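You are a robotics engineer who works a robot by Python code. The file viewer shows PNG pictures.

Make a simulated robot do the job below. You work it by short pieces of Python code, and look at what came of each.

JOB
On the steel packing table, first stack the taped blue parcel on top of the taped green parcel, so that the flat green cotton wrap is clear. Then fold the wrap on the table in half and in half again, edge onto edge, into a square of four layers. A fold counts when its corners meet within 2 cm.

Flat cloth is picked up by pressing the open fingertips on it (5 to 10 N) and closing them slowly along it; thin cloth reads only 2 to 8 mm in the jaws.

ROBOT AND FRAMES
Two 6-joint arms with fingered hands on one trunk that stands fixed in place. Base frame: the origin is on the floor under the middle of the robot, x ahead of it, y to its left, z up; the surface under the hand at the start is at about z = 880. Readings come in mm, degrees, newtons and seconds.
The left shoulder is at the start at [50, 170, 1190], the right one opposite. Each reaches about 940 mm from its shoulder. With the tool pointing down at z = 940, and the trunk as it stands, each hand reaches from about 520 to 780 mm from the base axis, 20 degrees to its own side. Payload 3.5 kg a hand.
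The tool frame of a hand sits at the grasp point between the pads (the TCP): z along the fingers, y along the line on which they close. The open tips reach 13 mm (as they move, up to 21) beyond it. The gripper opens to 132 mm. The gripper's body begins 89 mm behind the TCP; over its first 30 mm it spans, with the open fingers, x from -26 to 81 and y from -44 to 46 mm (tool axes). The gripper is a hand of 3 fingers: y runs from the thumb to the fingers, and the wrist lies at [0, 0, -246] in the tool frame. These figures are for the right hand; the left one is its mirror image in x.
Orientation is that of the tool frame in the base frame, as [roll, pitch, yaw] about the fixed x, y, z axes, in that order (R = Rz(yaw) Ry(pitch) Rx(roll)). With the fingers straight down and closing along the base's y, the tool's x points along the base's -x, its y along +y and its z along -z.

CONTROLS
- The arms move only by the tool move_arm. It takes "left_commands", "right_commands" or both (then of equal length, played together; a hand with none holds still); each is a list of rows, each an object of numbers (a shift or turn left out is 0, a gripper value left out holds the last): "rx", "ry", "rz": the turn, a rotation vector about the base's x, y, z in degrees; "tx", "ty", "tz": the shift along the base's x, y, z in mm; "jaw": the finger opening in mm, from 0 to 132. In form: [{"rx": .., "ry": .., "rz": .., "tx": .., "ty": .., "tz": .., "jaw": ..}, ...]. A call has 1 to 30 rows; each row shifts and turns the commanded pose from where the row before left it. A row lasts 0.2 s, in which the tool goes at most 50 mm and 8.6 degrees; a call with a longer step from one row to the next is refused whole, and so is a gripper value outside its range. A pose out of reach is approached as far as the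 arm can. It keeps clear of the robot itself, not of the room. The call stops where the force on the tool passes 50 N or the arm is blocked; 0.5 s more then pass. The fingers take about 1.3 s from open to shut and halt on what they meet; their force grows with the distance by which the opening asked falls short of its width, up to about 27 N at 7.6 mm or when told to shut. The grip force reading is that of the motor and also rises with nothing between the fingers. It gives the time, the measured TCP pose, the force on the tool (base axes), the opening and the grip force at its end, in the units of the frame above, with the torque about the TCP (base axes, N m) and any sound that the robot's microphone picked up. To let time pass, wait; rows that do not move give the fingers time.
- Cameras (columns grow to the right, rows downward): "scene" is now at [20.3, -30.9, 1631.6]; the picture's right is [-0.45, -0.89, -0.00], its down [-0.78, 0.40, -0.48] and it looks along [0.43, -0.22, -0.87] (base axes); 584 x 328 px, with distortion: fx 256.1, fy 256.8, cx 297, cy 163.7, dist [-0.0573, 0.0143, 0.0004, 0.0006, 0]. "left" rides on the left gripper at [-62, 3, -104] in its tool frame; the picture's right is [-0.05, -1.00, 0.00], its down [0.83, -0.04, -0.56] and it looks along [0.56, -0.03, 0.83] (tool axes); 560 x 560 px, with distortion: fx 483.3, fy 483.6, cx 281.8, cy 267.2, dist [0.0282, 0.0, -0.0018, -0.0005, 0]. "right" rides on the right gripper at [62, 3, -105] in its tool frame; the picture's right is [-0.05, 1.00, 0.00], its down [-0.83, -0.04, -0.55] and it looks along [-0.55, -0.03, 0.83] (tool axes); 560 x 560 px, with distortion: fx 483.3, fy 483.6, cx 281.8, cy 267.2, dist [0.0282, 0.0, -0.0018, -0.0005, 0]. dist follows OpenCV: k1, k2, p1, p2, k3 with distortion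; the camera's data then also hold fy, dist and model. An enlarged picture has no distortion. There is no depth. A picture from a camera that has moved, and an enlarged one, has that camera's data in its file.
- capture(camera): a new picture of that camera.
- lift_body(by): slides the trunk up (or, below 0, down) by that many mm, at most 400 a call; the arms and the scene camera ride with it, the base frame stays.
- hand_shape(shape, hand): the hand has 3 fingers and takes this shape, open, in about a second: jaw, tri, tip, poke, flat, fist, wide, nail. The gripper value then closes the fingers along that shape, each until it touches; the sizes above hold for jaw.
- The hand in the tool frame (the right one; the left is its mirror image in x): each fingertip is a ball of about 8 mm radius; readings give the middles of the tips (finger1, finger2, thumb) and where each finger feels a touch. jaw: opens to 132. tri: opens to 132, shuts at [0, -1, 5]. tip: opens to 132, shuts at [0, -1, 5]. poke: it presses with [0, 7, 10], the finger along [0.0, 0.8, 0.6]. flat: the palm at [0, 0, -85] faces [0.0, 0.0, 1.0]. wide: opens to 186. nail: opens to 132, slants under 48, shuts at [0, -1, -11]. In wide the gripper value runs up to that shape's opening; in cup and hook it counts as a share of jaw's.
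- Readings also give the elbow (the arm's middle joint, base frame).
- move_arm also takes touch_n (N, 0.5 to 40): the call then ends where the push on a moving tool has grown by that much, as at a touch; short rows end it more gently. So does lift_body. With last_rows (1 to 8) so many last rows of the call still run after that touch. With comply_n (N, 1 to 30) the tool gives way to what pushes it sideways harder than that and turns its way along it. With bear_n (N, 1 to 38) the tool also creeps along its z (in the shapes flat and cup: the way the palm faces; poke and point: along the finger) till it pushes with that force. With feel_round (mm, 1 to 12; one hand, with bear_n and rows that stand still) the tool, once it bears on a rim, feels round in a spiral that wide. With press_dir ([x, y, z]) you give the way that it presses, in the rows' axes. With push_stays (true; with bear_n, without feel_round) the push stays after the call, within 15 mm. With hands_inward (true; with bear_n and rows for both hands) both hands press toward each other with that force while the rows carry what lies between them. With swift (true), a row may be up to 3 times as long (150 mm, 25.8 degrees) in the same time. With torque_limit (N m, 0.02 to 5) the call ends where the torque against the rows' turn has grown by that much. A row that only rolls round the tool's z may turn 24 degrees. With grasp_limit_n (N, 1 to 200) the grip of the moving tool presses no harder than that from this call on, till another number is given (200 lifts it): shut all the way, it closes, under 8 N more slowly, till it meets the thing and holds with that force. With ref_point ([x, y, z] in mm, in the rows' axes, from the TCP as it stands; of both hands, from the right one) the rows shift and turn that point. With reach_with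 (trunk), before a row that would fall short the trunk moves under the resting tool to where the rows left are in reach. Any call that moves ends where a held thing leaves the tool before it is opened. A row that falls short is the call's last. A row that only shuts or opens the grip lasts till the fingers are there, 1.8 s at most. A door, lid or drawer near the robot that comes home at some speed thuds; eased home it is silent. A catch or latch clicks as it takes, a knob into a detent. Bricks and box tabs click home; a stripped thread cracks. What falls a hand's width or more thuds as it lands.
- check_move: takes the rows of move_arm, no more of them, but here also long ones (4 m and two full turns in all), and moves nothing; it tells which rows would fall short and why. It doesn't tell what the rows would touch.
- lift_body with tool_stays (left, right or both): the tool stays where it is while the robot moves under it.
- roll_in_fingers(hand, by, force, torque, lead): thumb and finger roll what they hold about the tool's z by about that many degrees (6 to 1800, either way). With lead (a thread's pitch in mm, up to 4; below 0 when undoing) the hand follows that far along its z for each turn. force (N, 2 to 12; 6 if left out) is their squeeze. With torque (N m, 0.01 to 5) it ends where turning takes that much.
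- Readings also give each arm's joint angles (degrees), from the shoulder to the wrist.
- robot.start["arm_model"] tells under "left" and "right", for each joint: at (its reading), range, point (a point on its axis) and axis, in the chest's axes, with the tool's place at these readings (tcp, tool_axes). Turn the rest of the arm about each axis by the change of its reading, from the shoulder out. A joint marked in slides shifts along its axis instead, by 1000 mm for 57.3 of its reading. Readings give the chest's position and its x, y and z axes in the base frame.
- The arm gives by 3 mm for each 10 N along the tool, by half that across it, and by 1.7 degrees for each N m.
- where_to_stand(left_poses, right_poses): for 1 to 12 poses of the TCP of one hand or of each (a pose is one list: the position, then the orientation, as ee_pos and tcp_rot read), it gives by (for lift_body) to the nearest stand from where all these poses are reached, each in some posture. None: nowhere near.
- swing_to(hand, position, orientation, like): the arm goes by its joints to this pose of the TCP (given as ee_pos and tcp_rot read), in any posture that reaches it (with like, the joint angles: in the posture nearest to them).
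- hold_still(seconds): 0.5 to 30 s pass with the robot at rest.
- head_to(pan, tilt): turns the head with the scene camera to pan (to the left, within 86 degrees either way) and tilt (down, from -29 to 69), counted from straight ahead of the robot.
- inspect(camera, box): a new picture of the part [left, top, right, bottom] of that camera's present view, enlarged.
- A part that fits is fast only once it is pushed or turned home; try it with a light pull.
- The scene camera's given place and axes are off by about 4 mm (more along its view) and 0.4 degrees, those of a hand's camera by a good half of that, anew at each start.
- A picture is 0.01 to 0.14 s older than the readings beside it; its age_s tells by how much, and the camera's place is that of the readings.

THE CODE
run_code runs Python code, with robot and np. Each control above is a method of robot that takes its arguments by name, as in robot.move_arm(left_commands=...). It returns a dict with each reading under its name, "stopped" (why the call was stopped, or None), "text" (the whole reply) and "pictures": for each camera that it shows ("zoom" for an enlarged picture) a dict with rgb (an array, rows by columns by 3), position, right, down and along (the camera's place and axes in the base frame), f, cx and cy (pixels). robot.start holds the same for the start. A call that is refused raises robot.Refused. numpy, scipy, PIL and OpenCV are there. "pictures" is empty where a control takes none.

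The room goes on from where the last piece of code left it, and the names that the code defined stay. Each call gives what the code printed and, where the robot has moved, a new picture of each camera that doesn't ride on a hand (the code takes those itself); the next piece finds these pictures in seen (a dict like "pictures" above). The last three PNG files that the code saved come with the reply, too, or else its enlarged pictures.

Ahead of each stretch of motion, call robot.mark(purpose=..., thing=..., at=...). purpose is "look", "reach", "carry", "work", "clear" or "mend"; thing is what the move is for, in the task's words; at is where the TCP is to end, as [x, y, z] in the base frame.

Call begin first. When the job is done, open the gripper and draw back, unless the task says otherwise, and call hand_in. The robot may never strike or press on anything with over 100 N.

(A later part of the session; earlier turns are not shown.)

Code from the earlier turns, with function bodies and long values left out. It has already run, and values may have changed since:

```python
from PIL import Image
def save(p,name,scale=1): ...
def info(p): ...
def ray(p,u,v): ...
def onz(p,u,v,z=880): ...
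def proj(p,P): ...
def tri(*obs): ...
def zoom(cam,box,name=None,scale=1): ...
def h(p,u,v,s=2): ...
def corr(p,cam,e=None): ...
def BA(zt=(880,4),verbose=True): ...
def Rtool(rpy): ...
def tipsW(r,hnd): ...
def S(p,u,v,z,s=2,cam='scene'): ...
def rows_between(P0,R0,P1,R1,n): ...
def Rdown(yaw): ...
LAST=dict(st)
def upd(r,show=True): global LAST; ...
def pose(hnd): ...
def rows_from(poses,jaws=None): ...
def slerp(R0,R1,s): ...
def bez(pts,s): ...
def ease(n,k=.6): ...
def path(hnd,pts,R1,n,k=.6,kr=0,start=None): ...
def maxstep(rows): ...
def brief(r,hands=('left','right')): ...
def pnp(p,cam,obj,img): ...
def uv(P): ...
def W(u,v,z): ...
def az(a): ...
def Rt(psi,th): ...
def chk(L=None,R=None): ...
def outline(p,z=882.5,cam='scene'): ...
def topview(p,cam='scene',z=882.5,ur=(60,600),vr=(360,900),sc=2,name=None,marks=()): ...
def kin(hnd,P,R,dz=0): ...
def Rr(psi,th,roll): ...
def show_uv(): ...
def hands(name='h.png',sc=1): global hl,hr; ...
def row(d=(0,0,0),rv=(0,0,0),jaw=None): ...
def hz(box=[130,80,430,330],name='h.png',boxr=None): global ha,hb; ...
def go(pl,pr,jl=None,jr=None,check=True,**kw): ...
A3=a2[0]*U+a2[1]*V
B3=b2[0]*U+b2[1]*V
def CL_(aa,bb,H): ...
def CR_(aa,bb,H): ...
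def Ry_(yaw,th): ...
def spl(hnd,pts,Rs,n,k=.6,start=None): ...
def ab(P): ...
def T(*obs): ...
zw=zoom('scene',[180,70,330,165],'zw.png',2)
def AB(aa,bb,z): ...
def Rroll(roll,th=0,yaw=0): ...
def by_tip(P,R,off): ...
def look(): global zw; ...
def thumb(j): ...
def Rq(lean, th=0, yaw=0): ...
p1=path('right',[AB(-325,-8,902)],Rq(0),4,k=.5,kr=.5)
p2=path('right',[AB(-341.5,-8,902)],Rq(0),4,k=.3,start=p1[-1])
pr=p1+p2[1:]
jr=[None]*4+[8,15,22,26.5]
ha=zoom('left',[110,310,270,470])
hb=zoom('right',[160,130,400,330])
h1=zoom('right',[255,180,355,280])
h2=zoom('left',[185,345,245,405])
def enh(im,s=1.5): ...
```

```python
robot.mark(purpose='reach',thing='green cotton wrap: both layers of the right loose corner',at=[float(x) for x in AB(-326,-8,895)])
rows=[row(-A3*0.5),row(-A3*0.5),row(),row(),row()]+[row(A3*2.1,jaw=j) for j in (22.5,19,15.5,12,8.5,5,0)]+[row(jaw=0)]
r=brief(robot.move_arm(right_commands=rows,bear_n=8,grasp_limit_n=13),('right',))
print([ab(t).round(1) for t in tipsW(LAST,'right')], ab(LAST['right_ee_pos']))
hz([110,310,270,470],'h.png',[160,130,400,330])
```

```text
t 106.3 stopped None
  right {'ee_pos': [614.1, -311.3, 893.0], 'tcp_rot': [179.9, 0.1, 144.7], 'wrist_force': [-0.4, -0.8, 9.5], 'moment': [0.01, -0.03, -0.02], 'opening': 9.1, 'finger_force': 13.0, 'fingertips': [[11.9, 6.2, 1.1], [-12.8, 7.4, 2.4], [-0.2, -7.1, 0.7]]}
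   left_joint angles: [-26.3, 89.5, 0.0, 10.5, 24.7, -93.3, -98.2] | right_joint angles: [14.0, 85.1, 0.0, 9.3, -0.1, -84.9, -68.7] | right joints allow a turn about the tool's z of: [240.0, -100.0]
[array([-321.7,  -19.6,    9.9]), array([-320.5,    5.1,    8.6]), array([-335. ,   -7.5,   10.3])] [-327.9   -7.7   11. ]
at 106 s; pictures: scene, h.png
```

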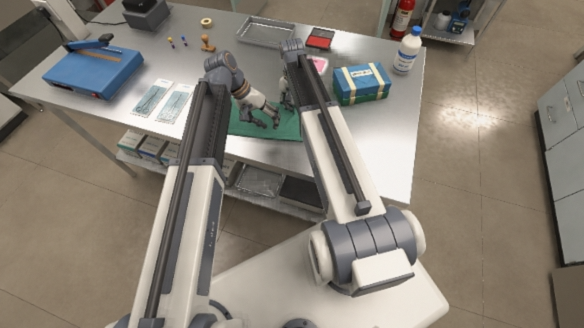

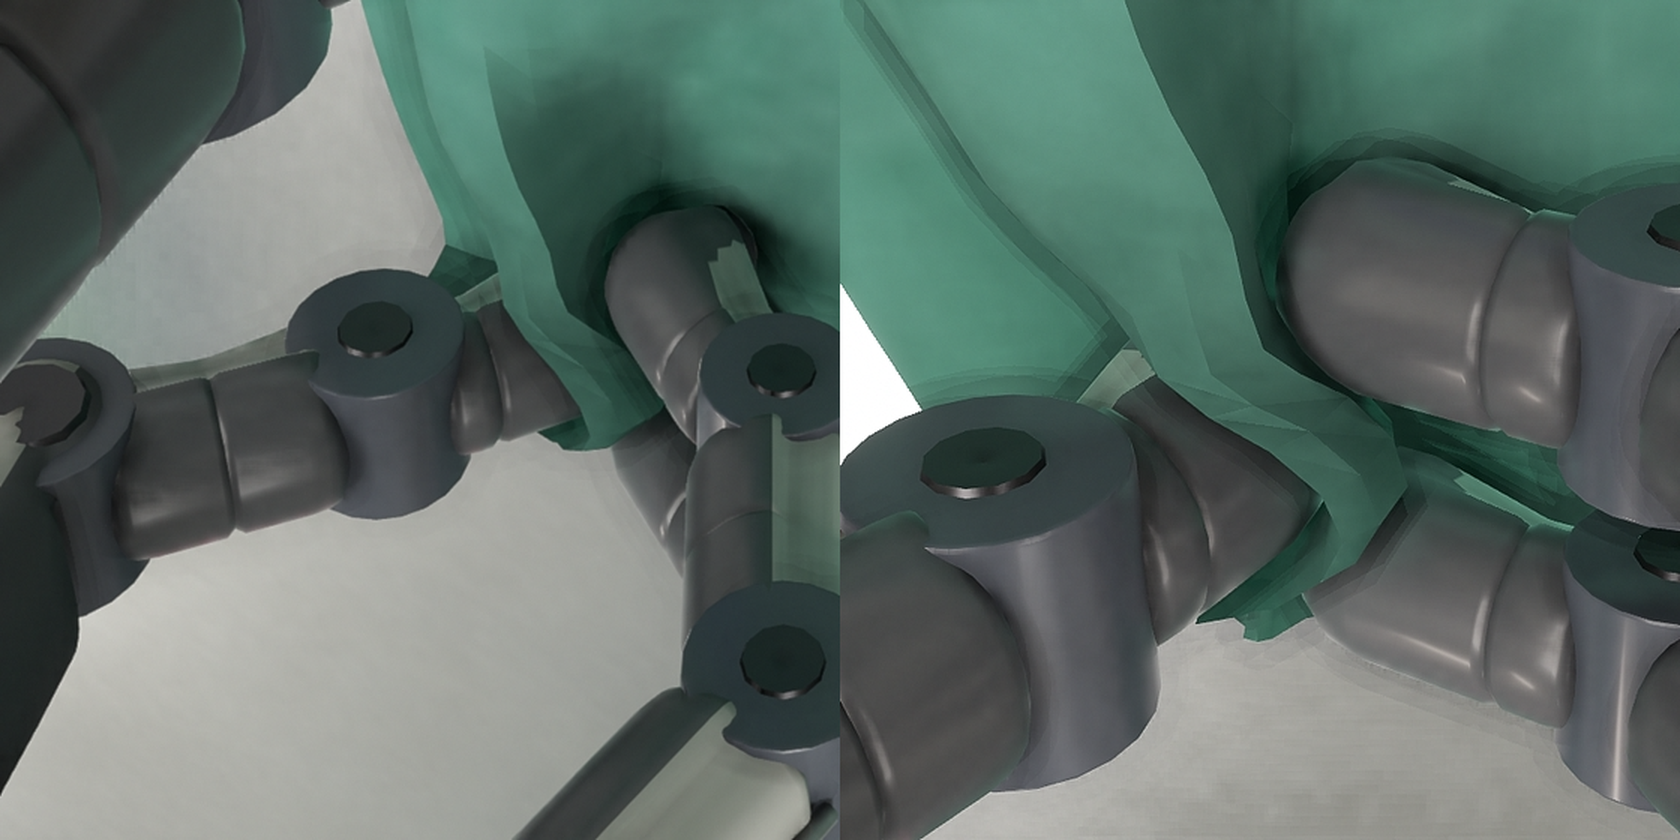

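```python
look()
ha=zoom('left',[100,60,300,260],'ha.png',1.5)
```

```text
at 106 s; pictures: h.png, zw.png, ha.png
```

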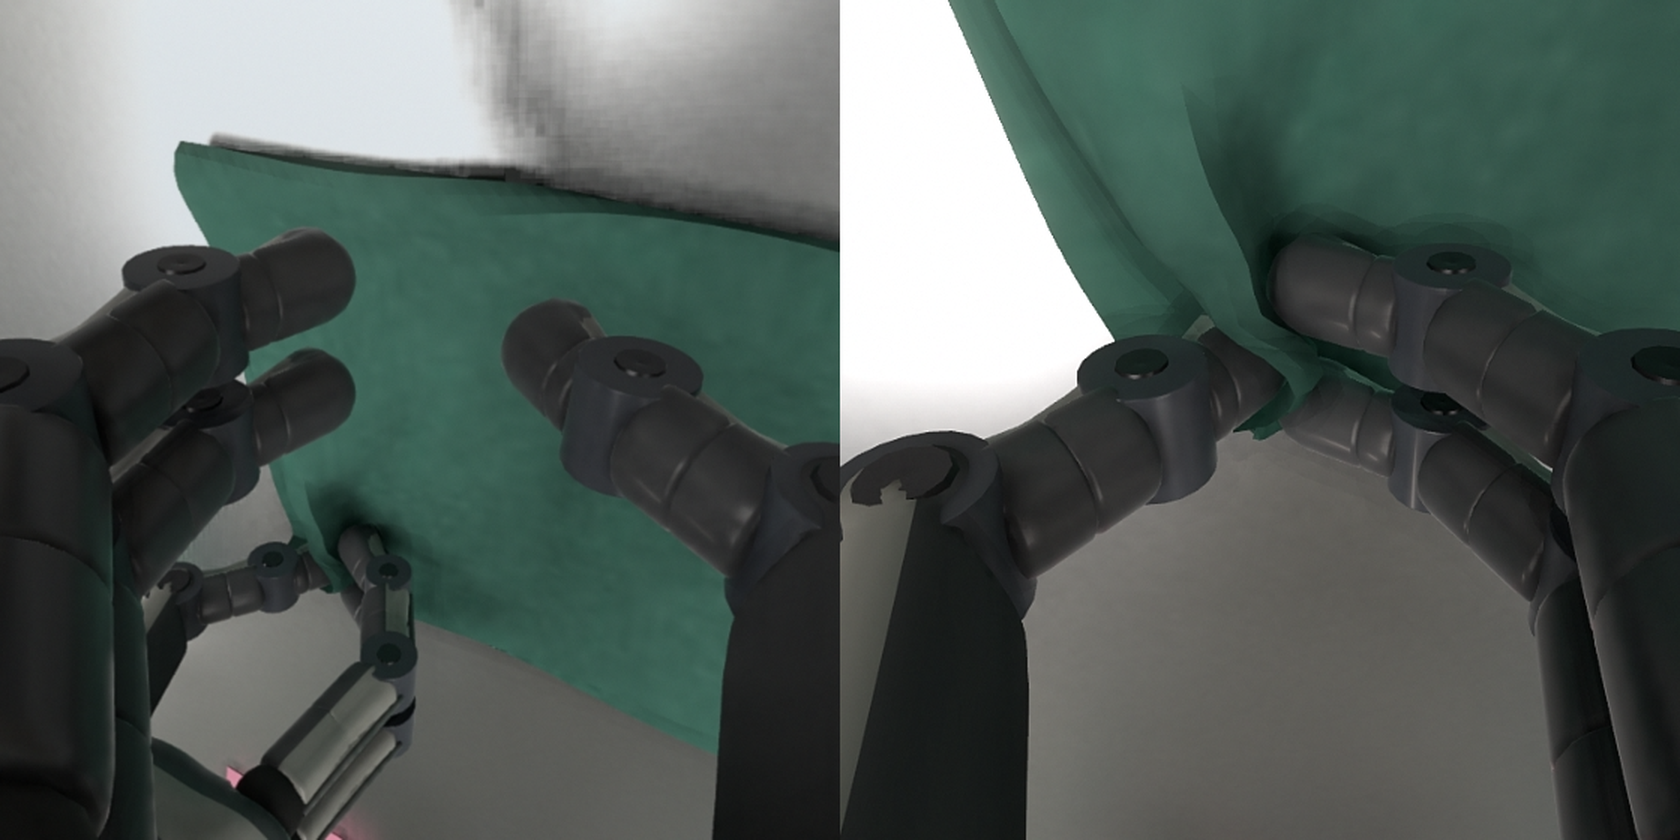

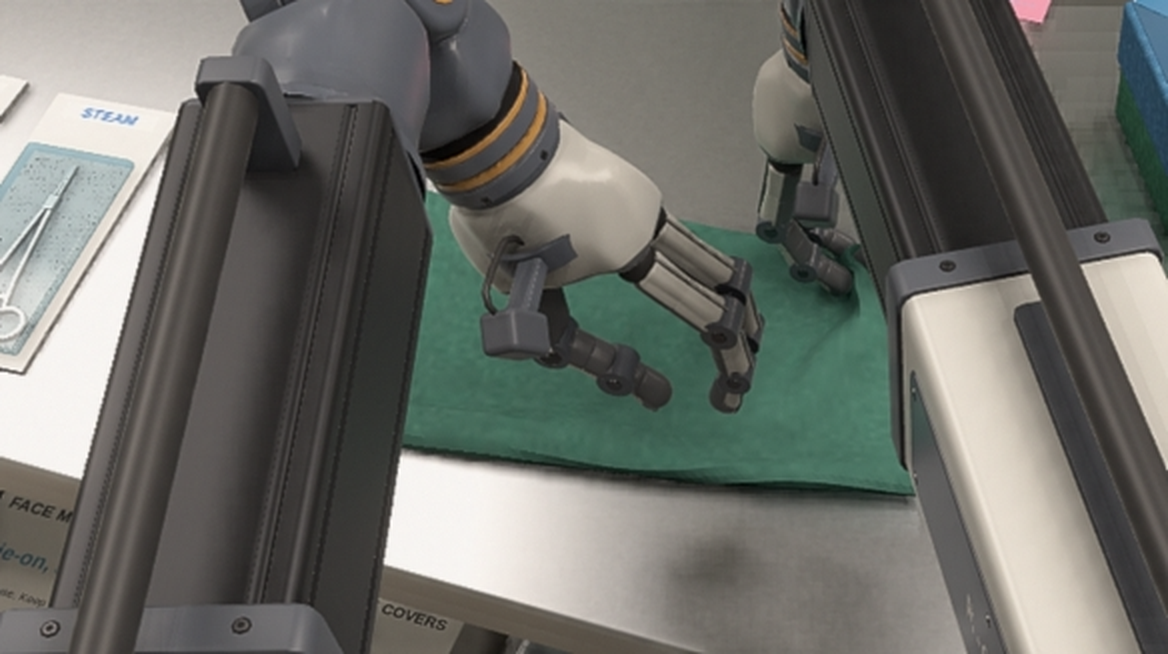

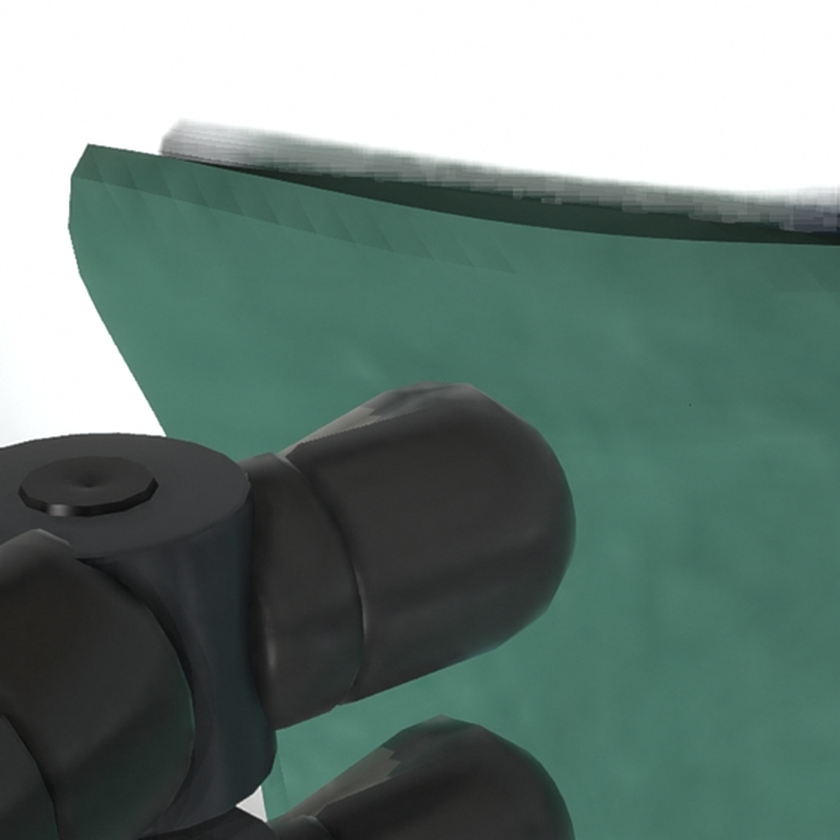

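```python
for (x,y,z) in [(88,144,886),(72,180,890),(80,275,887),(160,430,885),(400,210,886),(700,240,886)]:
    print((x,y),ab(S(ha,x,y,z,1.5,'left')).round(1))
pr=spl('right',[AB(-327,-10,912),AB(-326,-12,922)],[Rq(-13),Rq(-30)],8,k=.4)
pl=spl('left',[AB(-305,-147,945),AB(-357,-143,912)],[Rq(17,0,-180),Rq(0,0,-180)],8,k=.4)
print(maxstep(rows_from(pr)),maxstep(rows_from(pl)))
print(robot.check_move(left_commands=rows_from(pl),right_commands=rows_from(pr))['text'])
print([kin('left',*p) for p in pl]); print([kin('right',*p) for p in pr])
```

```text
(88, 144) [-385.9 -152.5    4. ]
(72, 180) [-385.  -149.8    8. ]
(80, 275) [-388.4 -138.5    5. ]
(160, 430) [-381.5 -121.5    3. ]
(400, 210) [-347.2 -152.3    4. ]
(700, 240) [-314.2 -155.1    4. ]
(np.float64(5.344396715745712), np.float64(4.735583173741986)) (np.float64(17.209050536437744), np.float64(4.744677743208832))
every row is in reach
left fingertips at the last pose, as now bent (base frame): [[465.0, -268.0, 907.0], [485.0, -281.0, 906.0], [500.0, -239.0, 908.0]]
right fingertips at the last pose, as now bent (base frame): [[606.0, -295.0, 920.0], [626.0, -308.0, 920.0], [609.0, -311.0, 914.0]]
[(603, 93), (602, 93), (601, 92), (601, 91), (600, 90), (601, 89), (603, 88), (607, 87), (612, 87)]
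[(583, 85), (579, 84), (574, 84), (569, 83), (563, 83), (558, 82), (553, 81), (550, 81), (548, 80)]
at 106 s; pictures: scene
```

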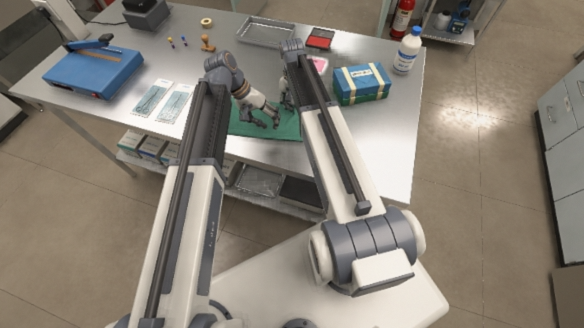

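```python
robot.mark(purpose='reach',thing='green cotton wrap: crease corner of the right end',at=[float(x) for x in AB(-358,-139,910)])
pr=spl('right',[AB(-327,-10,912),AB(-326,-12,922)],[Rq(-13),Rq(-30)],8,k=.4)
pl=spl('left',[AB(-305,-146,945),AB(-358,-139,910)],[Rq(17,0,-180),Rq(0,0,-180)],8,k=.4)
r=go(pl,pr)
for h_ in('left','right'): print([ab(t).round(1) for t in tipsW(LAST,h_)], ab(LAST[h_+'_ee_pos']))
look()
```

```text
[(np.float64(17.819639979749397), np.float64(4.744677743208832)), (np.float64(5.344396715745712), np.float64(4.735583173741986))]
t 108.4 stopped None
  left {'ee_pos': [490.8, -260.9, 911.6], 'tcp_rot': [179.7, 0.1, -35.5], 'wrist_force': [0.0, -1.1, -1.1], 'moment': [-0.03, -0.04, 0.02], 'opening': 24.0, 'finger_force': 0.0, 'fingertips': [[-11.9, 21.5, 5.6], [11.7, 21.3, 6.2], [0.0, -21.2, 3.9]]}
  right {'ee_pos': [611.9, -307.3, 918.0], 'tcp_rot': [150.3, 0.0, 144.9], 'wrist_force': [-0.3, -0.8, 0.3], 'moment': [-0.01, 0.02, 0.01], 'opening': 5.5, 'finger_force': 13.2, 'fingertips': [[11.8, 6.2, 3.0], [-11.9, 7.0, 5.2], [0.3, -5.7, 1.0]]}
   left_joint angles: [-44.2, 87.1, 0.0, 11.3, 0.3, -87.1, -81.4] | right_joint angles: [25.7, 84.1, 0.0, 7.3, 29.8, -80.1, -84.7] | left joints allow a turn about the tool's z of: [90.0, -250.0] | right joints allow a turn about the tool's z of: [250.0, -80.0]
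left [157.9 532.9 911.6] tips [array([134.8, 524.5, 906.1]), array([138.7, 547.8, 905.5]), array([178.8, 529.6, 907.6])]
right [209.7 651.8 918. ] tips [array([214.6, 639.1, 918.5]), array([220.2, 662.2, 917. ]), array([205.3, 652.3, 914.3])]
[array([-379.5, -149.4,   24.1]), array([-379.4, -125.8,   23.5]), array([-336.9, -137.4,   25.6])] [-358.  -137.5   29.6]
[array([-319.1,  -23.6,   36.5]), array([-317.2,    0. ,   35. ]), array([-330.3,  -12.1,   32.3])] [-325.9  -11.8   36. ]
at 108 s; pictures: scene, h.png, zw.png
```

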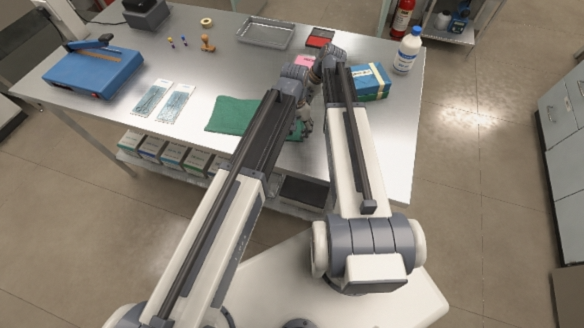

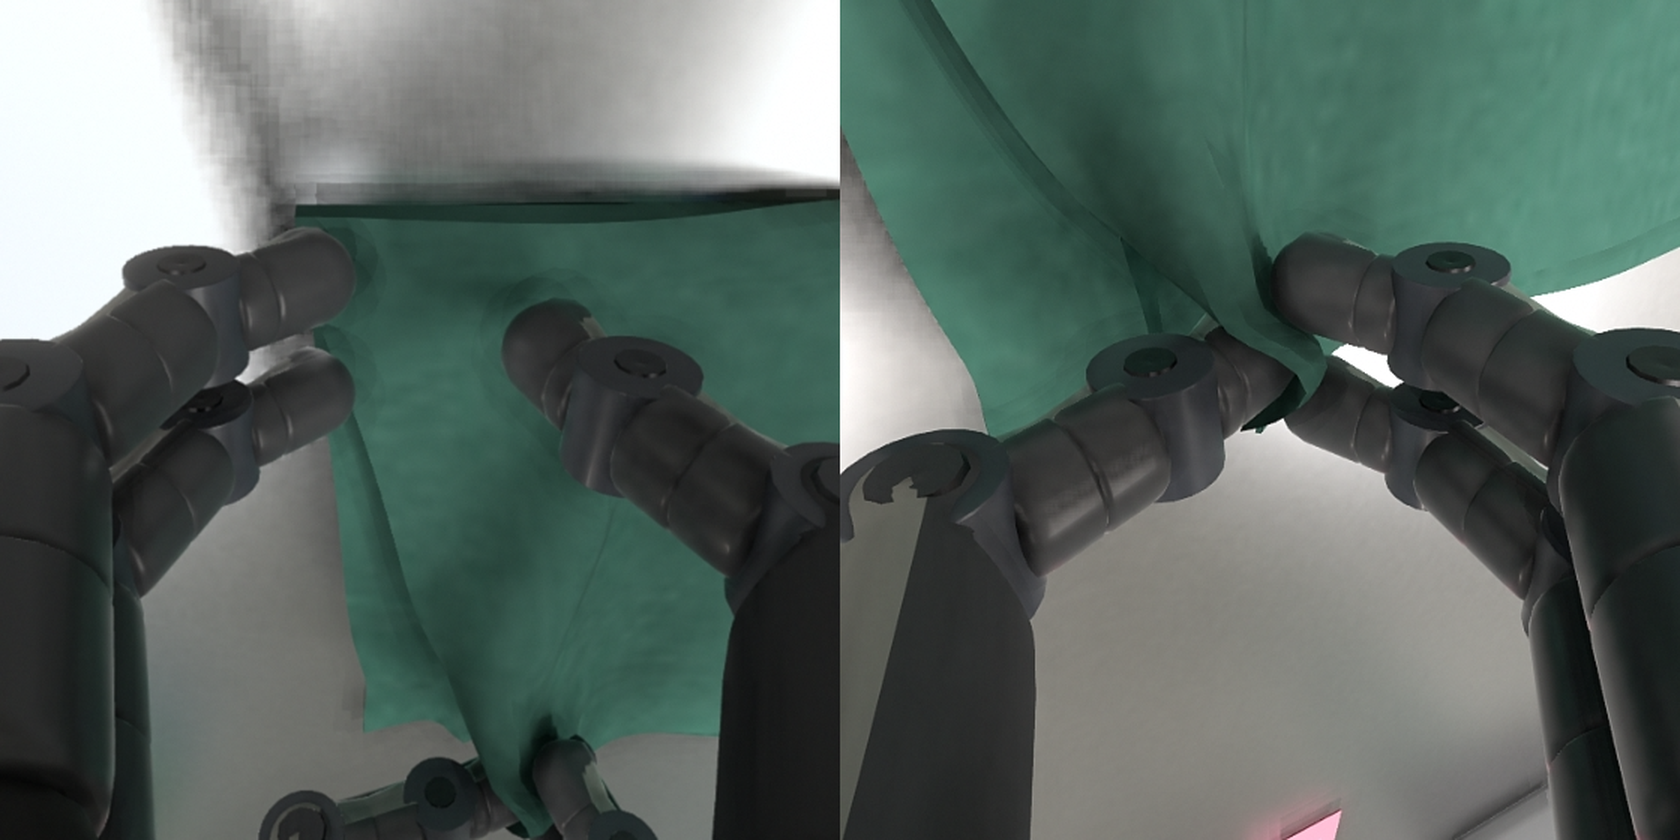

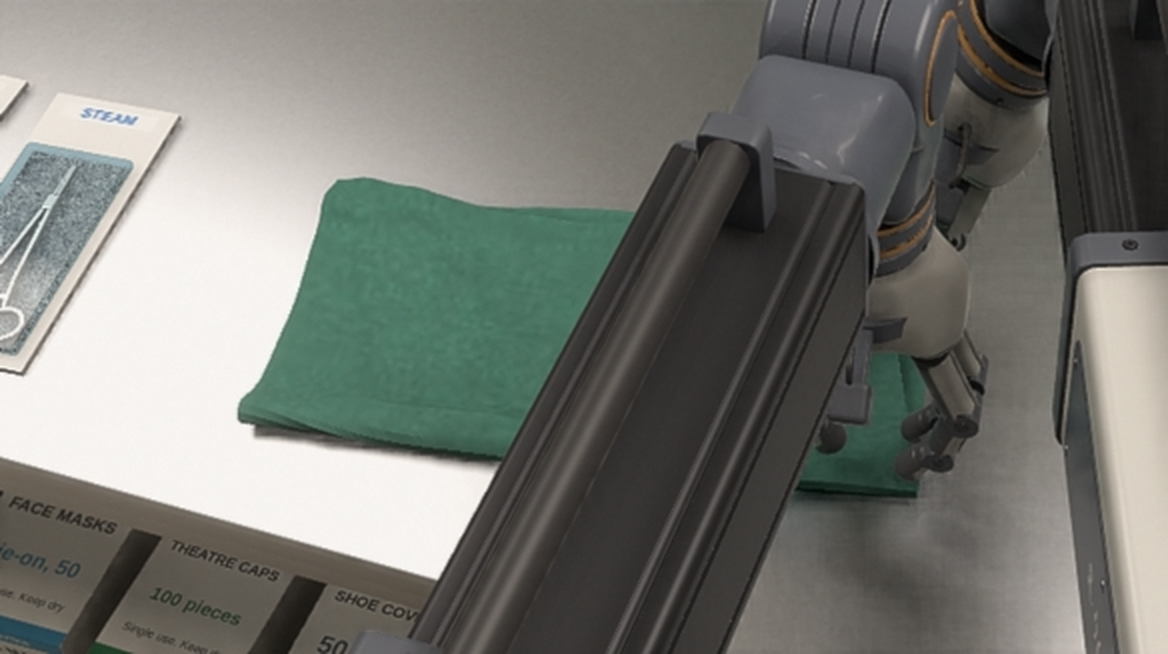

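```python
for (x,y,z) in [(296,207,885),(296,218,889),(315,340,884),(330,460,883),(365,732,883),(440,722,883),(560,222,889),(560,205,884),(715,735,884)]:
    print('L',(x,y),ab(S(hl,x,y,z,1.5,'left')).round(1))
for (x,y,z) in [(335,181,885),(322,200,885),(370,178,885),(300,295,885),(262,380,885),(238,410,889),(240,420,884),(490,207,883),(630,212,883),(495,457,884),(917,492,885)]:
    print('S',(x,y),ab(S(zw,x,y,z)).round(1))
z2=zoom('scene',[200,85,270,140],'z2.png',2)
im=topview(zw,ur=(100,620),vr=(380,720),sc=2,name='tv.png')
```

```text
L (296, 207) [-383.9 -152.     3. ]
L (296, 218) [-383.3 -151.4    7. ]
L (315, 340) [-381.7 -123.7    2. ]
L (330, 460) [-379.5  -91.4    1. ]
L (365, 732) [-371.2   17.4    1. ]
L (440, 722) [-347.9   10.8    1. ]
L (560, 222) [-335.7 -152.9    7. ]
L (560, 205) [-335.2 -154.4    2. ]
L (715, 735) [-262.2   10.7    2. ]
S (335, 181) [-20.7  18.6   3. ]
S (322, 200) [-17.6   3.3   3. ]
S (370, 178) [-40.2  23.7   3. ]
S (300, 295) [-26.5 -66.7   3. ]
S (262, 380) [ -24.1 -126.8    3. ]
S (238, 410) [ -20.  -150.6    7. ]
S (240, 420) [ -20.3 -153.5    2. ]
S (490, 207) [-114.2   13.     1. ]
S (630, 212) [-194.9   20.2    1. ]
S (495, 457) [-161.2 -158.2    2. ]
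S (917, 492) [-383.7 -150.3    3. ]
at 108 s; pictures: z2.png, tv.png
```

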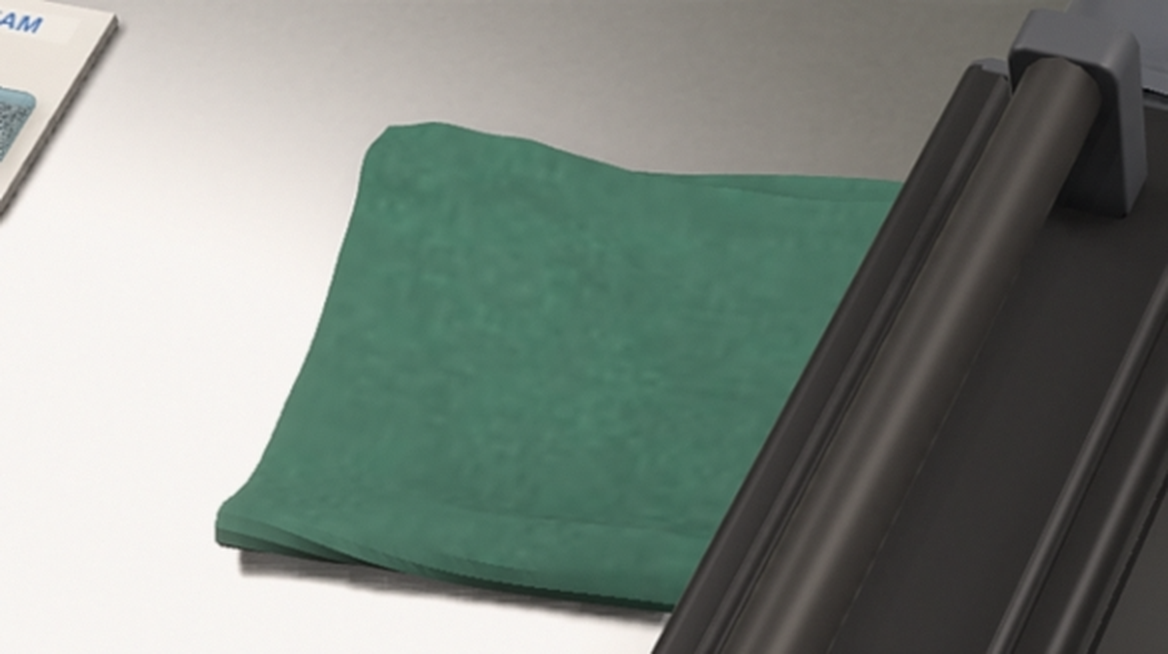

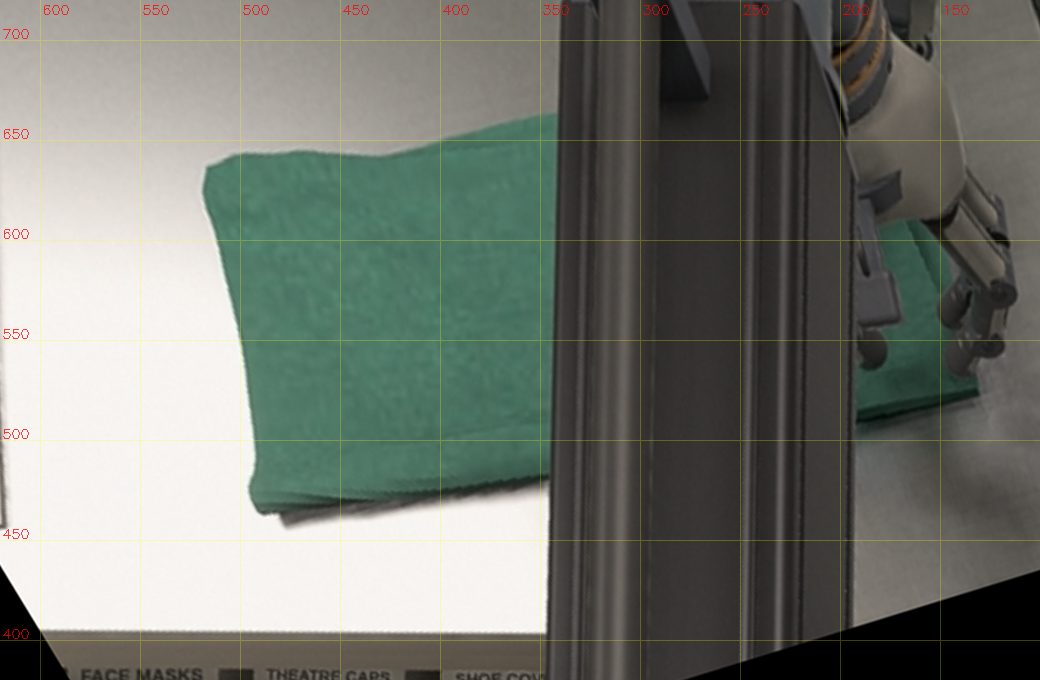

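```python
robot.mark(purpose='reach',thing='green cotton wrap: crease corner of the right end',at=[float(x) for x in AB(-341,-136,894)])
Z=np.array([0,0,1.])
rows=[row(A3*1.2+B3*.7-Z*4),row(A3*1.2+B3*.7-Z*3),row(-Z*1),row(),row()]+[row(A3*2.2,jaw=j) for j in (20.5,17,13.5,10,6.5,3.2,0)]+[row(jaw=0)]
r=brief(robot.move_arm(left_commands=rows,bear_n=8,grasp_limit_n=13))
for h_ in('left','right'): print([ab(t).round(1) for t in tipsW(LAST,h_)], ab(LAST[h_+'_ee_pos']))
look()
```

```text
t 111.4 stopped None
  left {'ee_pos': [503.1, -249.8, 893.1], 'tcp_rot': [179.8, 0.1, -35.6], 'wrist_force': [-0.8, -1.7, 8.5], 'moment': [-0.04, 0.05, -0.02], 'opening': 6.2, 'finger_force': 13.1, 'fingertips': [[-12.4, 6.9, 2.5], [12.4, 6.4, 3.0], [-0.5, -4.9, 1.0]]}
  right {'ee_pos': [611.1, -308.8, 918.0], 'tcp_rot': [150.3, 0.0, 144.9], 'wrist_force': [-0.1, 0.3, -0.3], 'moment': [0.02, 0.0, 0.02], 'opening': 5.5, 'finger_force': 13.1, 'fingertips': [[11.8, 6.2, 3.0], [-11.9, 7.0, 5.2], [0.3, -5.7, 1.0]]}
   left_joint angles: [-42.6, 85.5, 0.0, 11.3, 0.2, -85.5, -83.0] | right_joint angles: [25.7, 84.1, 0.0, 7.3, 29.7, -80.1, -84.7] | left joints allow a turn about the tool's z of: [90.0, -250.0]
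[array([-348.7, -146.3,    8.6]), array([-348.3, -121.5,    8.1]), array([-337. , -134.3,   10.1])] [-341.9 -133.8   11.1]
[array([-320.7,  -23.4,   36.5]), array([-318.9,    0.3,   35. ]), array([-332. ,  -11.9,   32.3])] [-327.6  -11.6   36. ]
at 112 s; pictures: scene, h.png, zw.png
```

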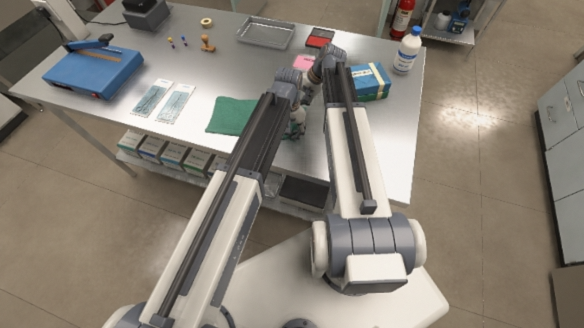

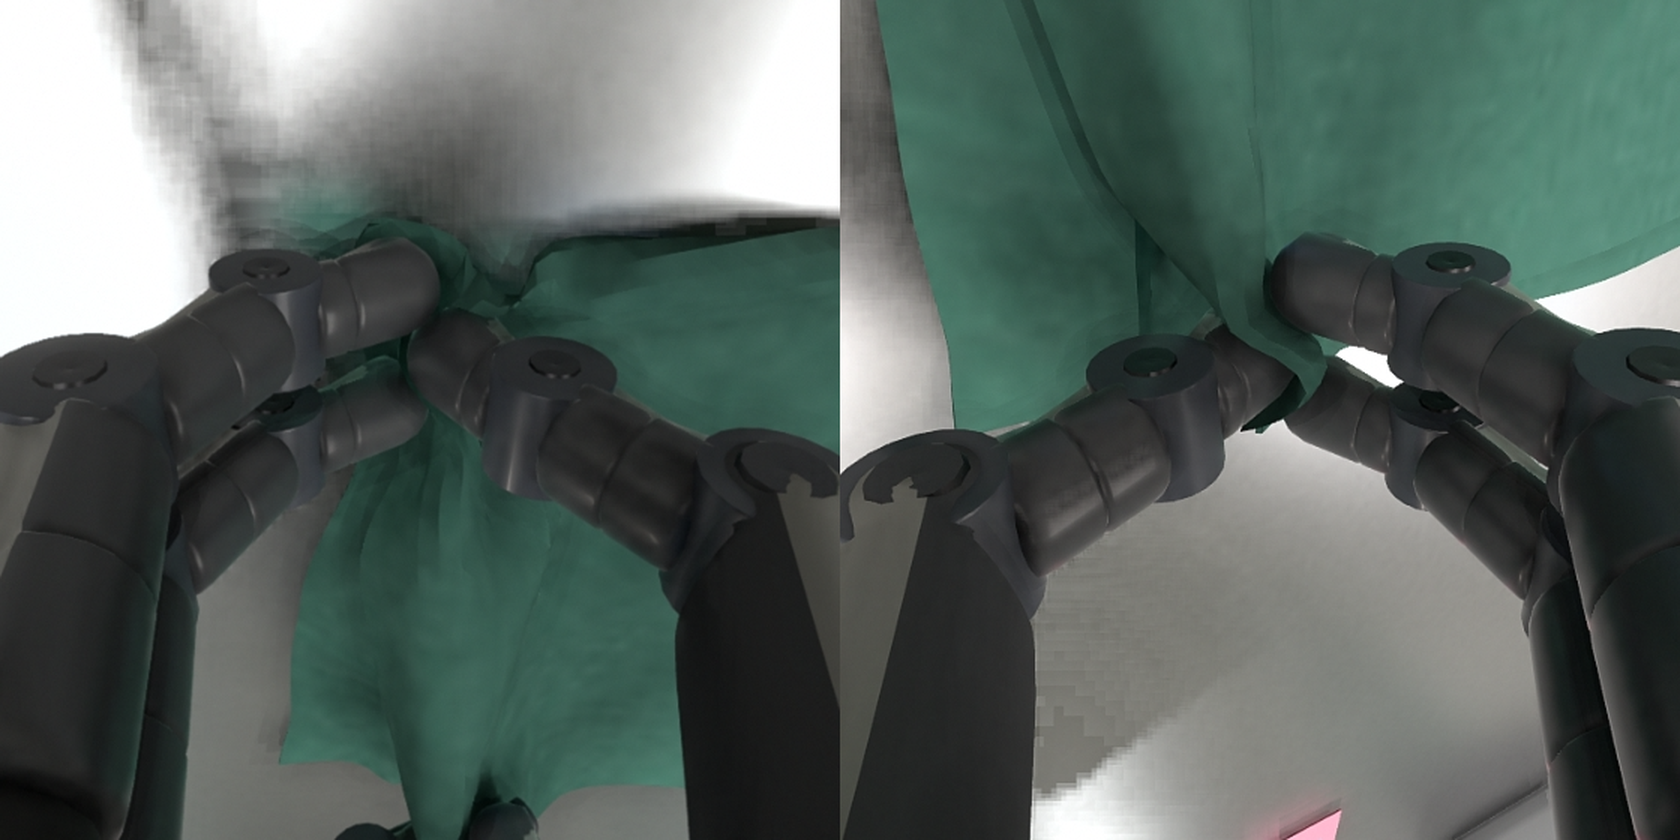

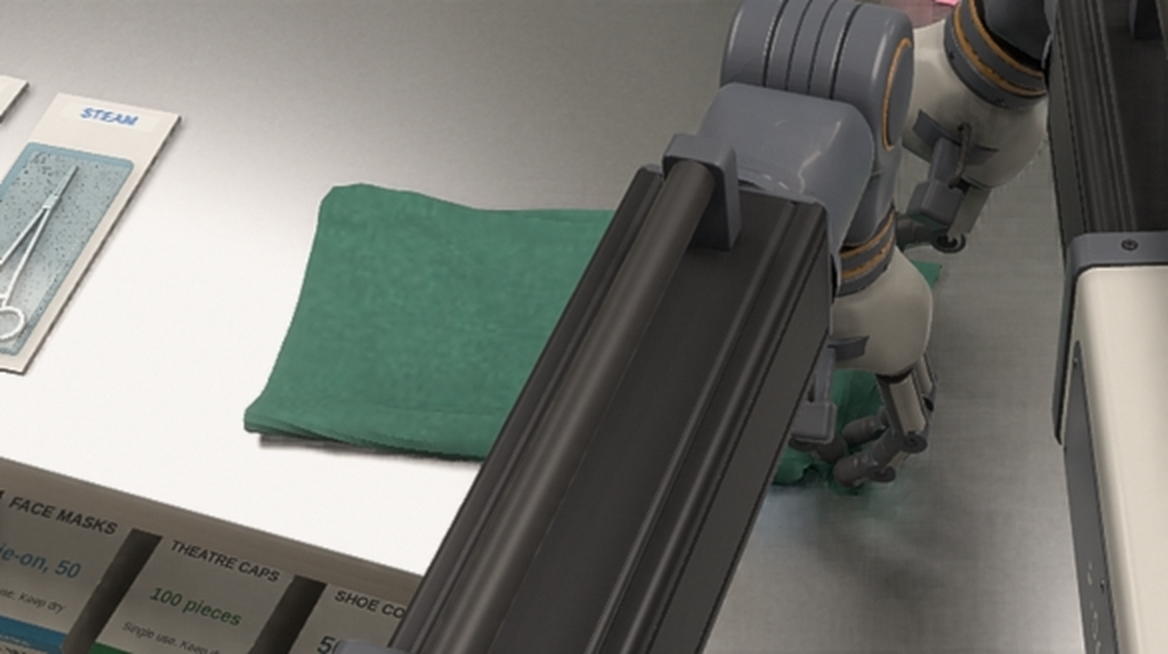

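```python
for (x,y,z) in [(333,187,885),(320,203,885),(245,415,889),(246,428,884)]:
    print('S',(x,y),ab(S(zw,x,y,z)).round(1))
pr=spl('right',[AB(-300,-12,944),AB(-245,-12,970),AB(-180,-13,976),AB(-118,-13,944)],[Rq(-24),Rq(-16),Rq(-11),Rq(-10)],16,k=.5)
pl=spl('left',[AB(-308,-135,935),AB(-248,-137,968),AB(-183,-138,976),AB(-121,-139,944)],[Rq(7,0,-180),Rq(14,0,-180),Rq(16,0,-180),Rq(12,0,-180)],16,k=.5)
print([kin('left',*p) for p in pl]); print([kin('right',*p) for p in pr])
robot.mark(purpose='work',thing='green cotton wrap: second fold, right end onto left end',at=[float(x) for x in AB(-118,-13,944)])
r=go(pl,pr)
for h_ in('left','right'): print([ab(t).round(1) for t in tipsW(LAST,h_)], ab(LAST[h_+'_ee_pos']))
look()
```

```text
S (333, 187) [-21.   13.9   3. ]
S (320, 203) [-17.2   0.9   3. ]
S (245, 415) [ -24.8 -153.5    7. ]
S (246, 428) [ -25.3 -158.3    2. ]
[(620, 85), (619, 86), (617, 86), (615, 87), (613, 88), (611, 89), (611, 90), (612, 92), (614, 93), (617, 94), (621, 95), (625, 96), (628, 96), (631, 95), (633, 94), (635, 94), (637, 93)]
[(549, 80), (549, 80), (550, 81), (551, 81), (553, 82), (557, 82), (564, 83), (572, 84), (583, 85), (595, 86), (607, 87), (618, 87), (628, 87), (637, 86), (644, 85), (651, 85), (656, 84)]
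[(np.float64(22.200917371098683), np.float64(2.230605400125222)), (np.float64(20.853071841959927), np.float64(2.5478817419491215))]
t 115.4 stopped None
  left {'ee_pos': [627.7, -63.4, 939.6], 'tcp_rot': [168.1, 0.0, -35.4], 'wrist_force': [0.2, 0.5, -0.3], 'moment': [0.02, 0.0, 0.01], 'opening': 3.8, 'finger_force': 13.3, 'fingertips': [[-12.3, 6.3, 4.2], [12.0, 5.5, 3.0], [0.2, -6.3, 0.7]]}
  right {'ee_pos': [731.7, -134.6, 941.8], 'tcp_rot': [170.0, 0.1, 144.3], 'wrist_force': [0.1, 0.2, 0.7], 'moment': [-0.02, -0.01, 0.01], 'opening': 5.5, 'finger_force': 13.0, 'fingertips': [[11.8, 6.2, 3.0], [-11.9, 7.0, 5.2], [0.3, -5.7, 1.0]]}
   left_joint angles: [-17.5, 89.4, 0.0, 12.3, 11.3, -92.9, -107.6] | right_joint angles: [-0.1, 89.6, 0.0, 13.4, 8.1, -83.7, -54.7] | left joints allow a turn about the tool's z of: [60.0, -280.0] | right joints allow a turn about the tool's z of: [220.0, -110.0]
left [394.7 492.1 939.6] tips [array([385.9, 481.1, 936.8]), array([390.7, 504.9, 937.8]), array([400.7, 491.4, 937.6])]
right [416.9 616.2 941.8] tips [array([421.6, 603.6, 939.9]), array([426.4, 626.8, 937.9]), array([411.4, 616.8, 939.8])]
[array([-124.8, -152.2,   54.8]), array([-123.8, -127.9,   55.8]), array([-111.7, -139.7,   55.6])] [-117.7 -139.9   57.6]
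[array([-109. ,  -25.7,   57.9]), array([-108. ,   -2. ,   55.9]), array([-121.1,  -14.2,   57.8])] [-115.7  -13.9   59.8]
at 115 s; pictures: scene, h.png, zw.png
```

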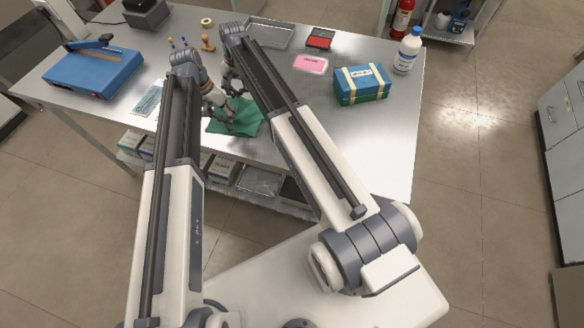

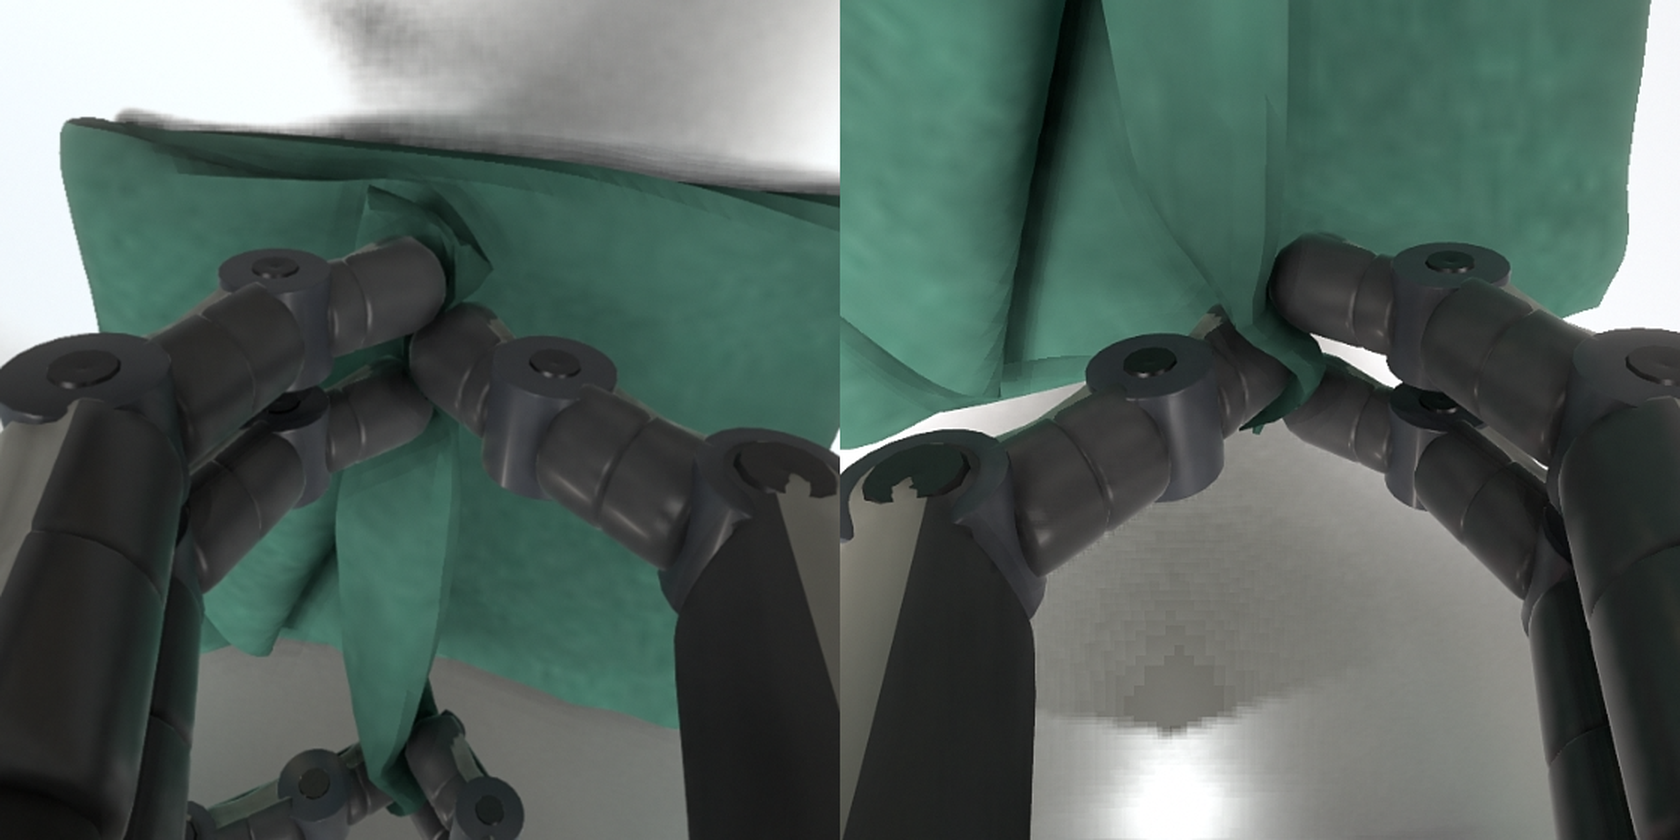

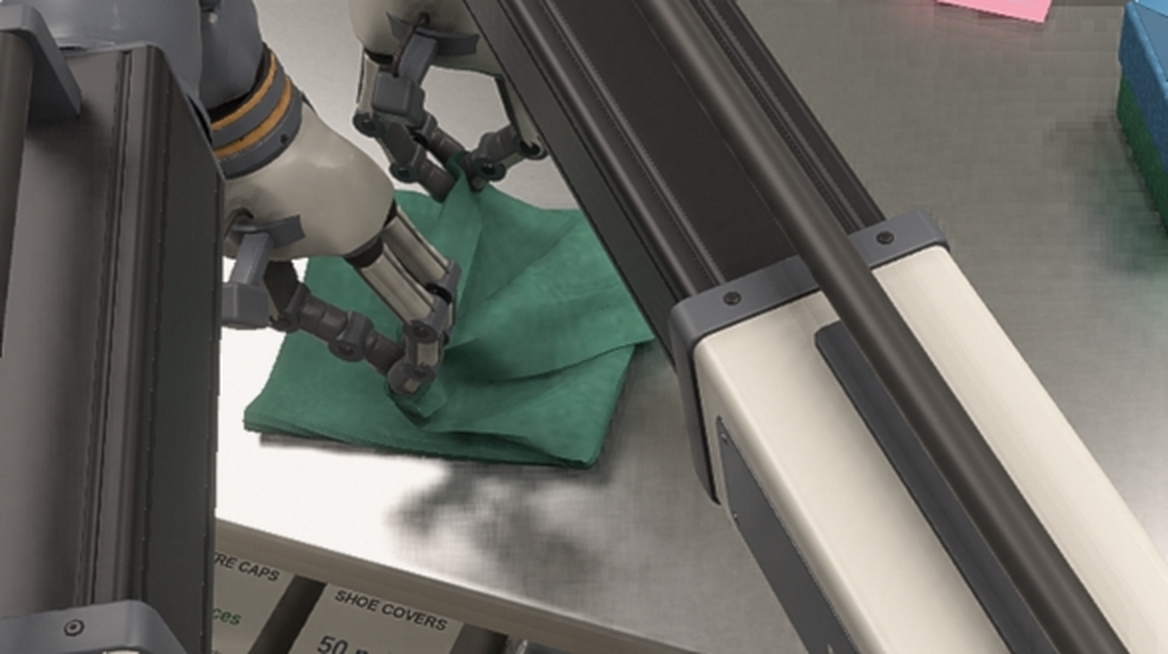

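```python
for (x,y,z) in [(595,466,884),(600,450,893),(635,345,890),(655,340,883),(246,428,884),(580,208,883)]:
    print('S',(x,y),ab(S(zw,x,y,z)).round(1))
for (x,y,z) in [(1600,307,884),(1625,262,884),(1628,185,884),(1650,5,884),(1000,400,883),(1090,382,883),(1090,356,885),(1001,365,885),(1400,355,884)]:
    print('R',(x,y),ab(S(hr,x-840,y,z,1.5,'right')).round(1))
for (x,y,z) in [(65,122,886),(100,330,886),(838,195,884),(500,150,884),(270,655,883),(675,728,884)]:
    print('L',(x,y),ab(S(hl,x,y,z,1.5,'left')).round(1))
hz([200,90,380,270],'h.png',[400,90,560,250])
z2=zoom('scene',[205,90,280,135],'z2.png',2)
```

```text
S (595, 466) [-214.1 -156.7    2. ]
S (600, 450) [-217.2 -152.5   11. ]
S (635, 345) [-219.8  -79.8    8. ]
S (655, 340) [-227.8  -69.5    1. ]
S (246, 428) [ -24.8 -158.3    2. ]
S (580, 208) [-165.3   19.1    1. ]
R (1600, 307) [-18.1  18.4   2. ]
R (1625, 262) [-13.9   6.1   2. ]
R (1628, 185) [-18.  -14.3   2. ]
R (1650, 5) [-22.6 -52.8   2. ]
R (1000, 400) [-176.8   21.5    1. ]
R (1090, 382) [-154.4   19.9    1. ]
R (1090, 356) [-152.7   11.5    3. ]
R (1001, 365) [-173.5   10.7    3. ]
R (1400, 355) [-73.5  24.3   2. ]
L (65, 122) [-215.8 -157.     4. ]
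L (100, 330) [-219.1 -102.3    4. ]
L (838, 195) [ -46.9 -159.1    2. ]
L (500, 150) [-114.9 -161.2    2. ]
L (270, 655) [-180.2   29.4    1. ]
L (675, 728) [-36.3  19.3   2. ]
at 115 s; pictures: h.png, z2.png
```

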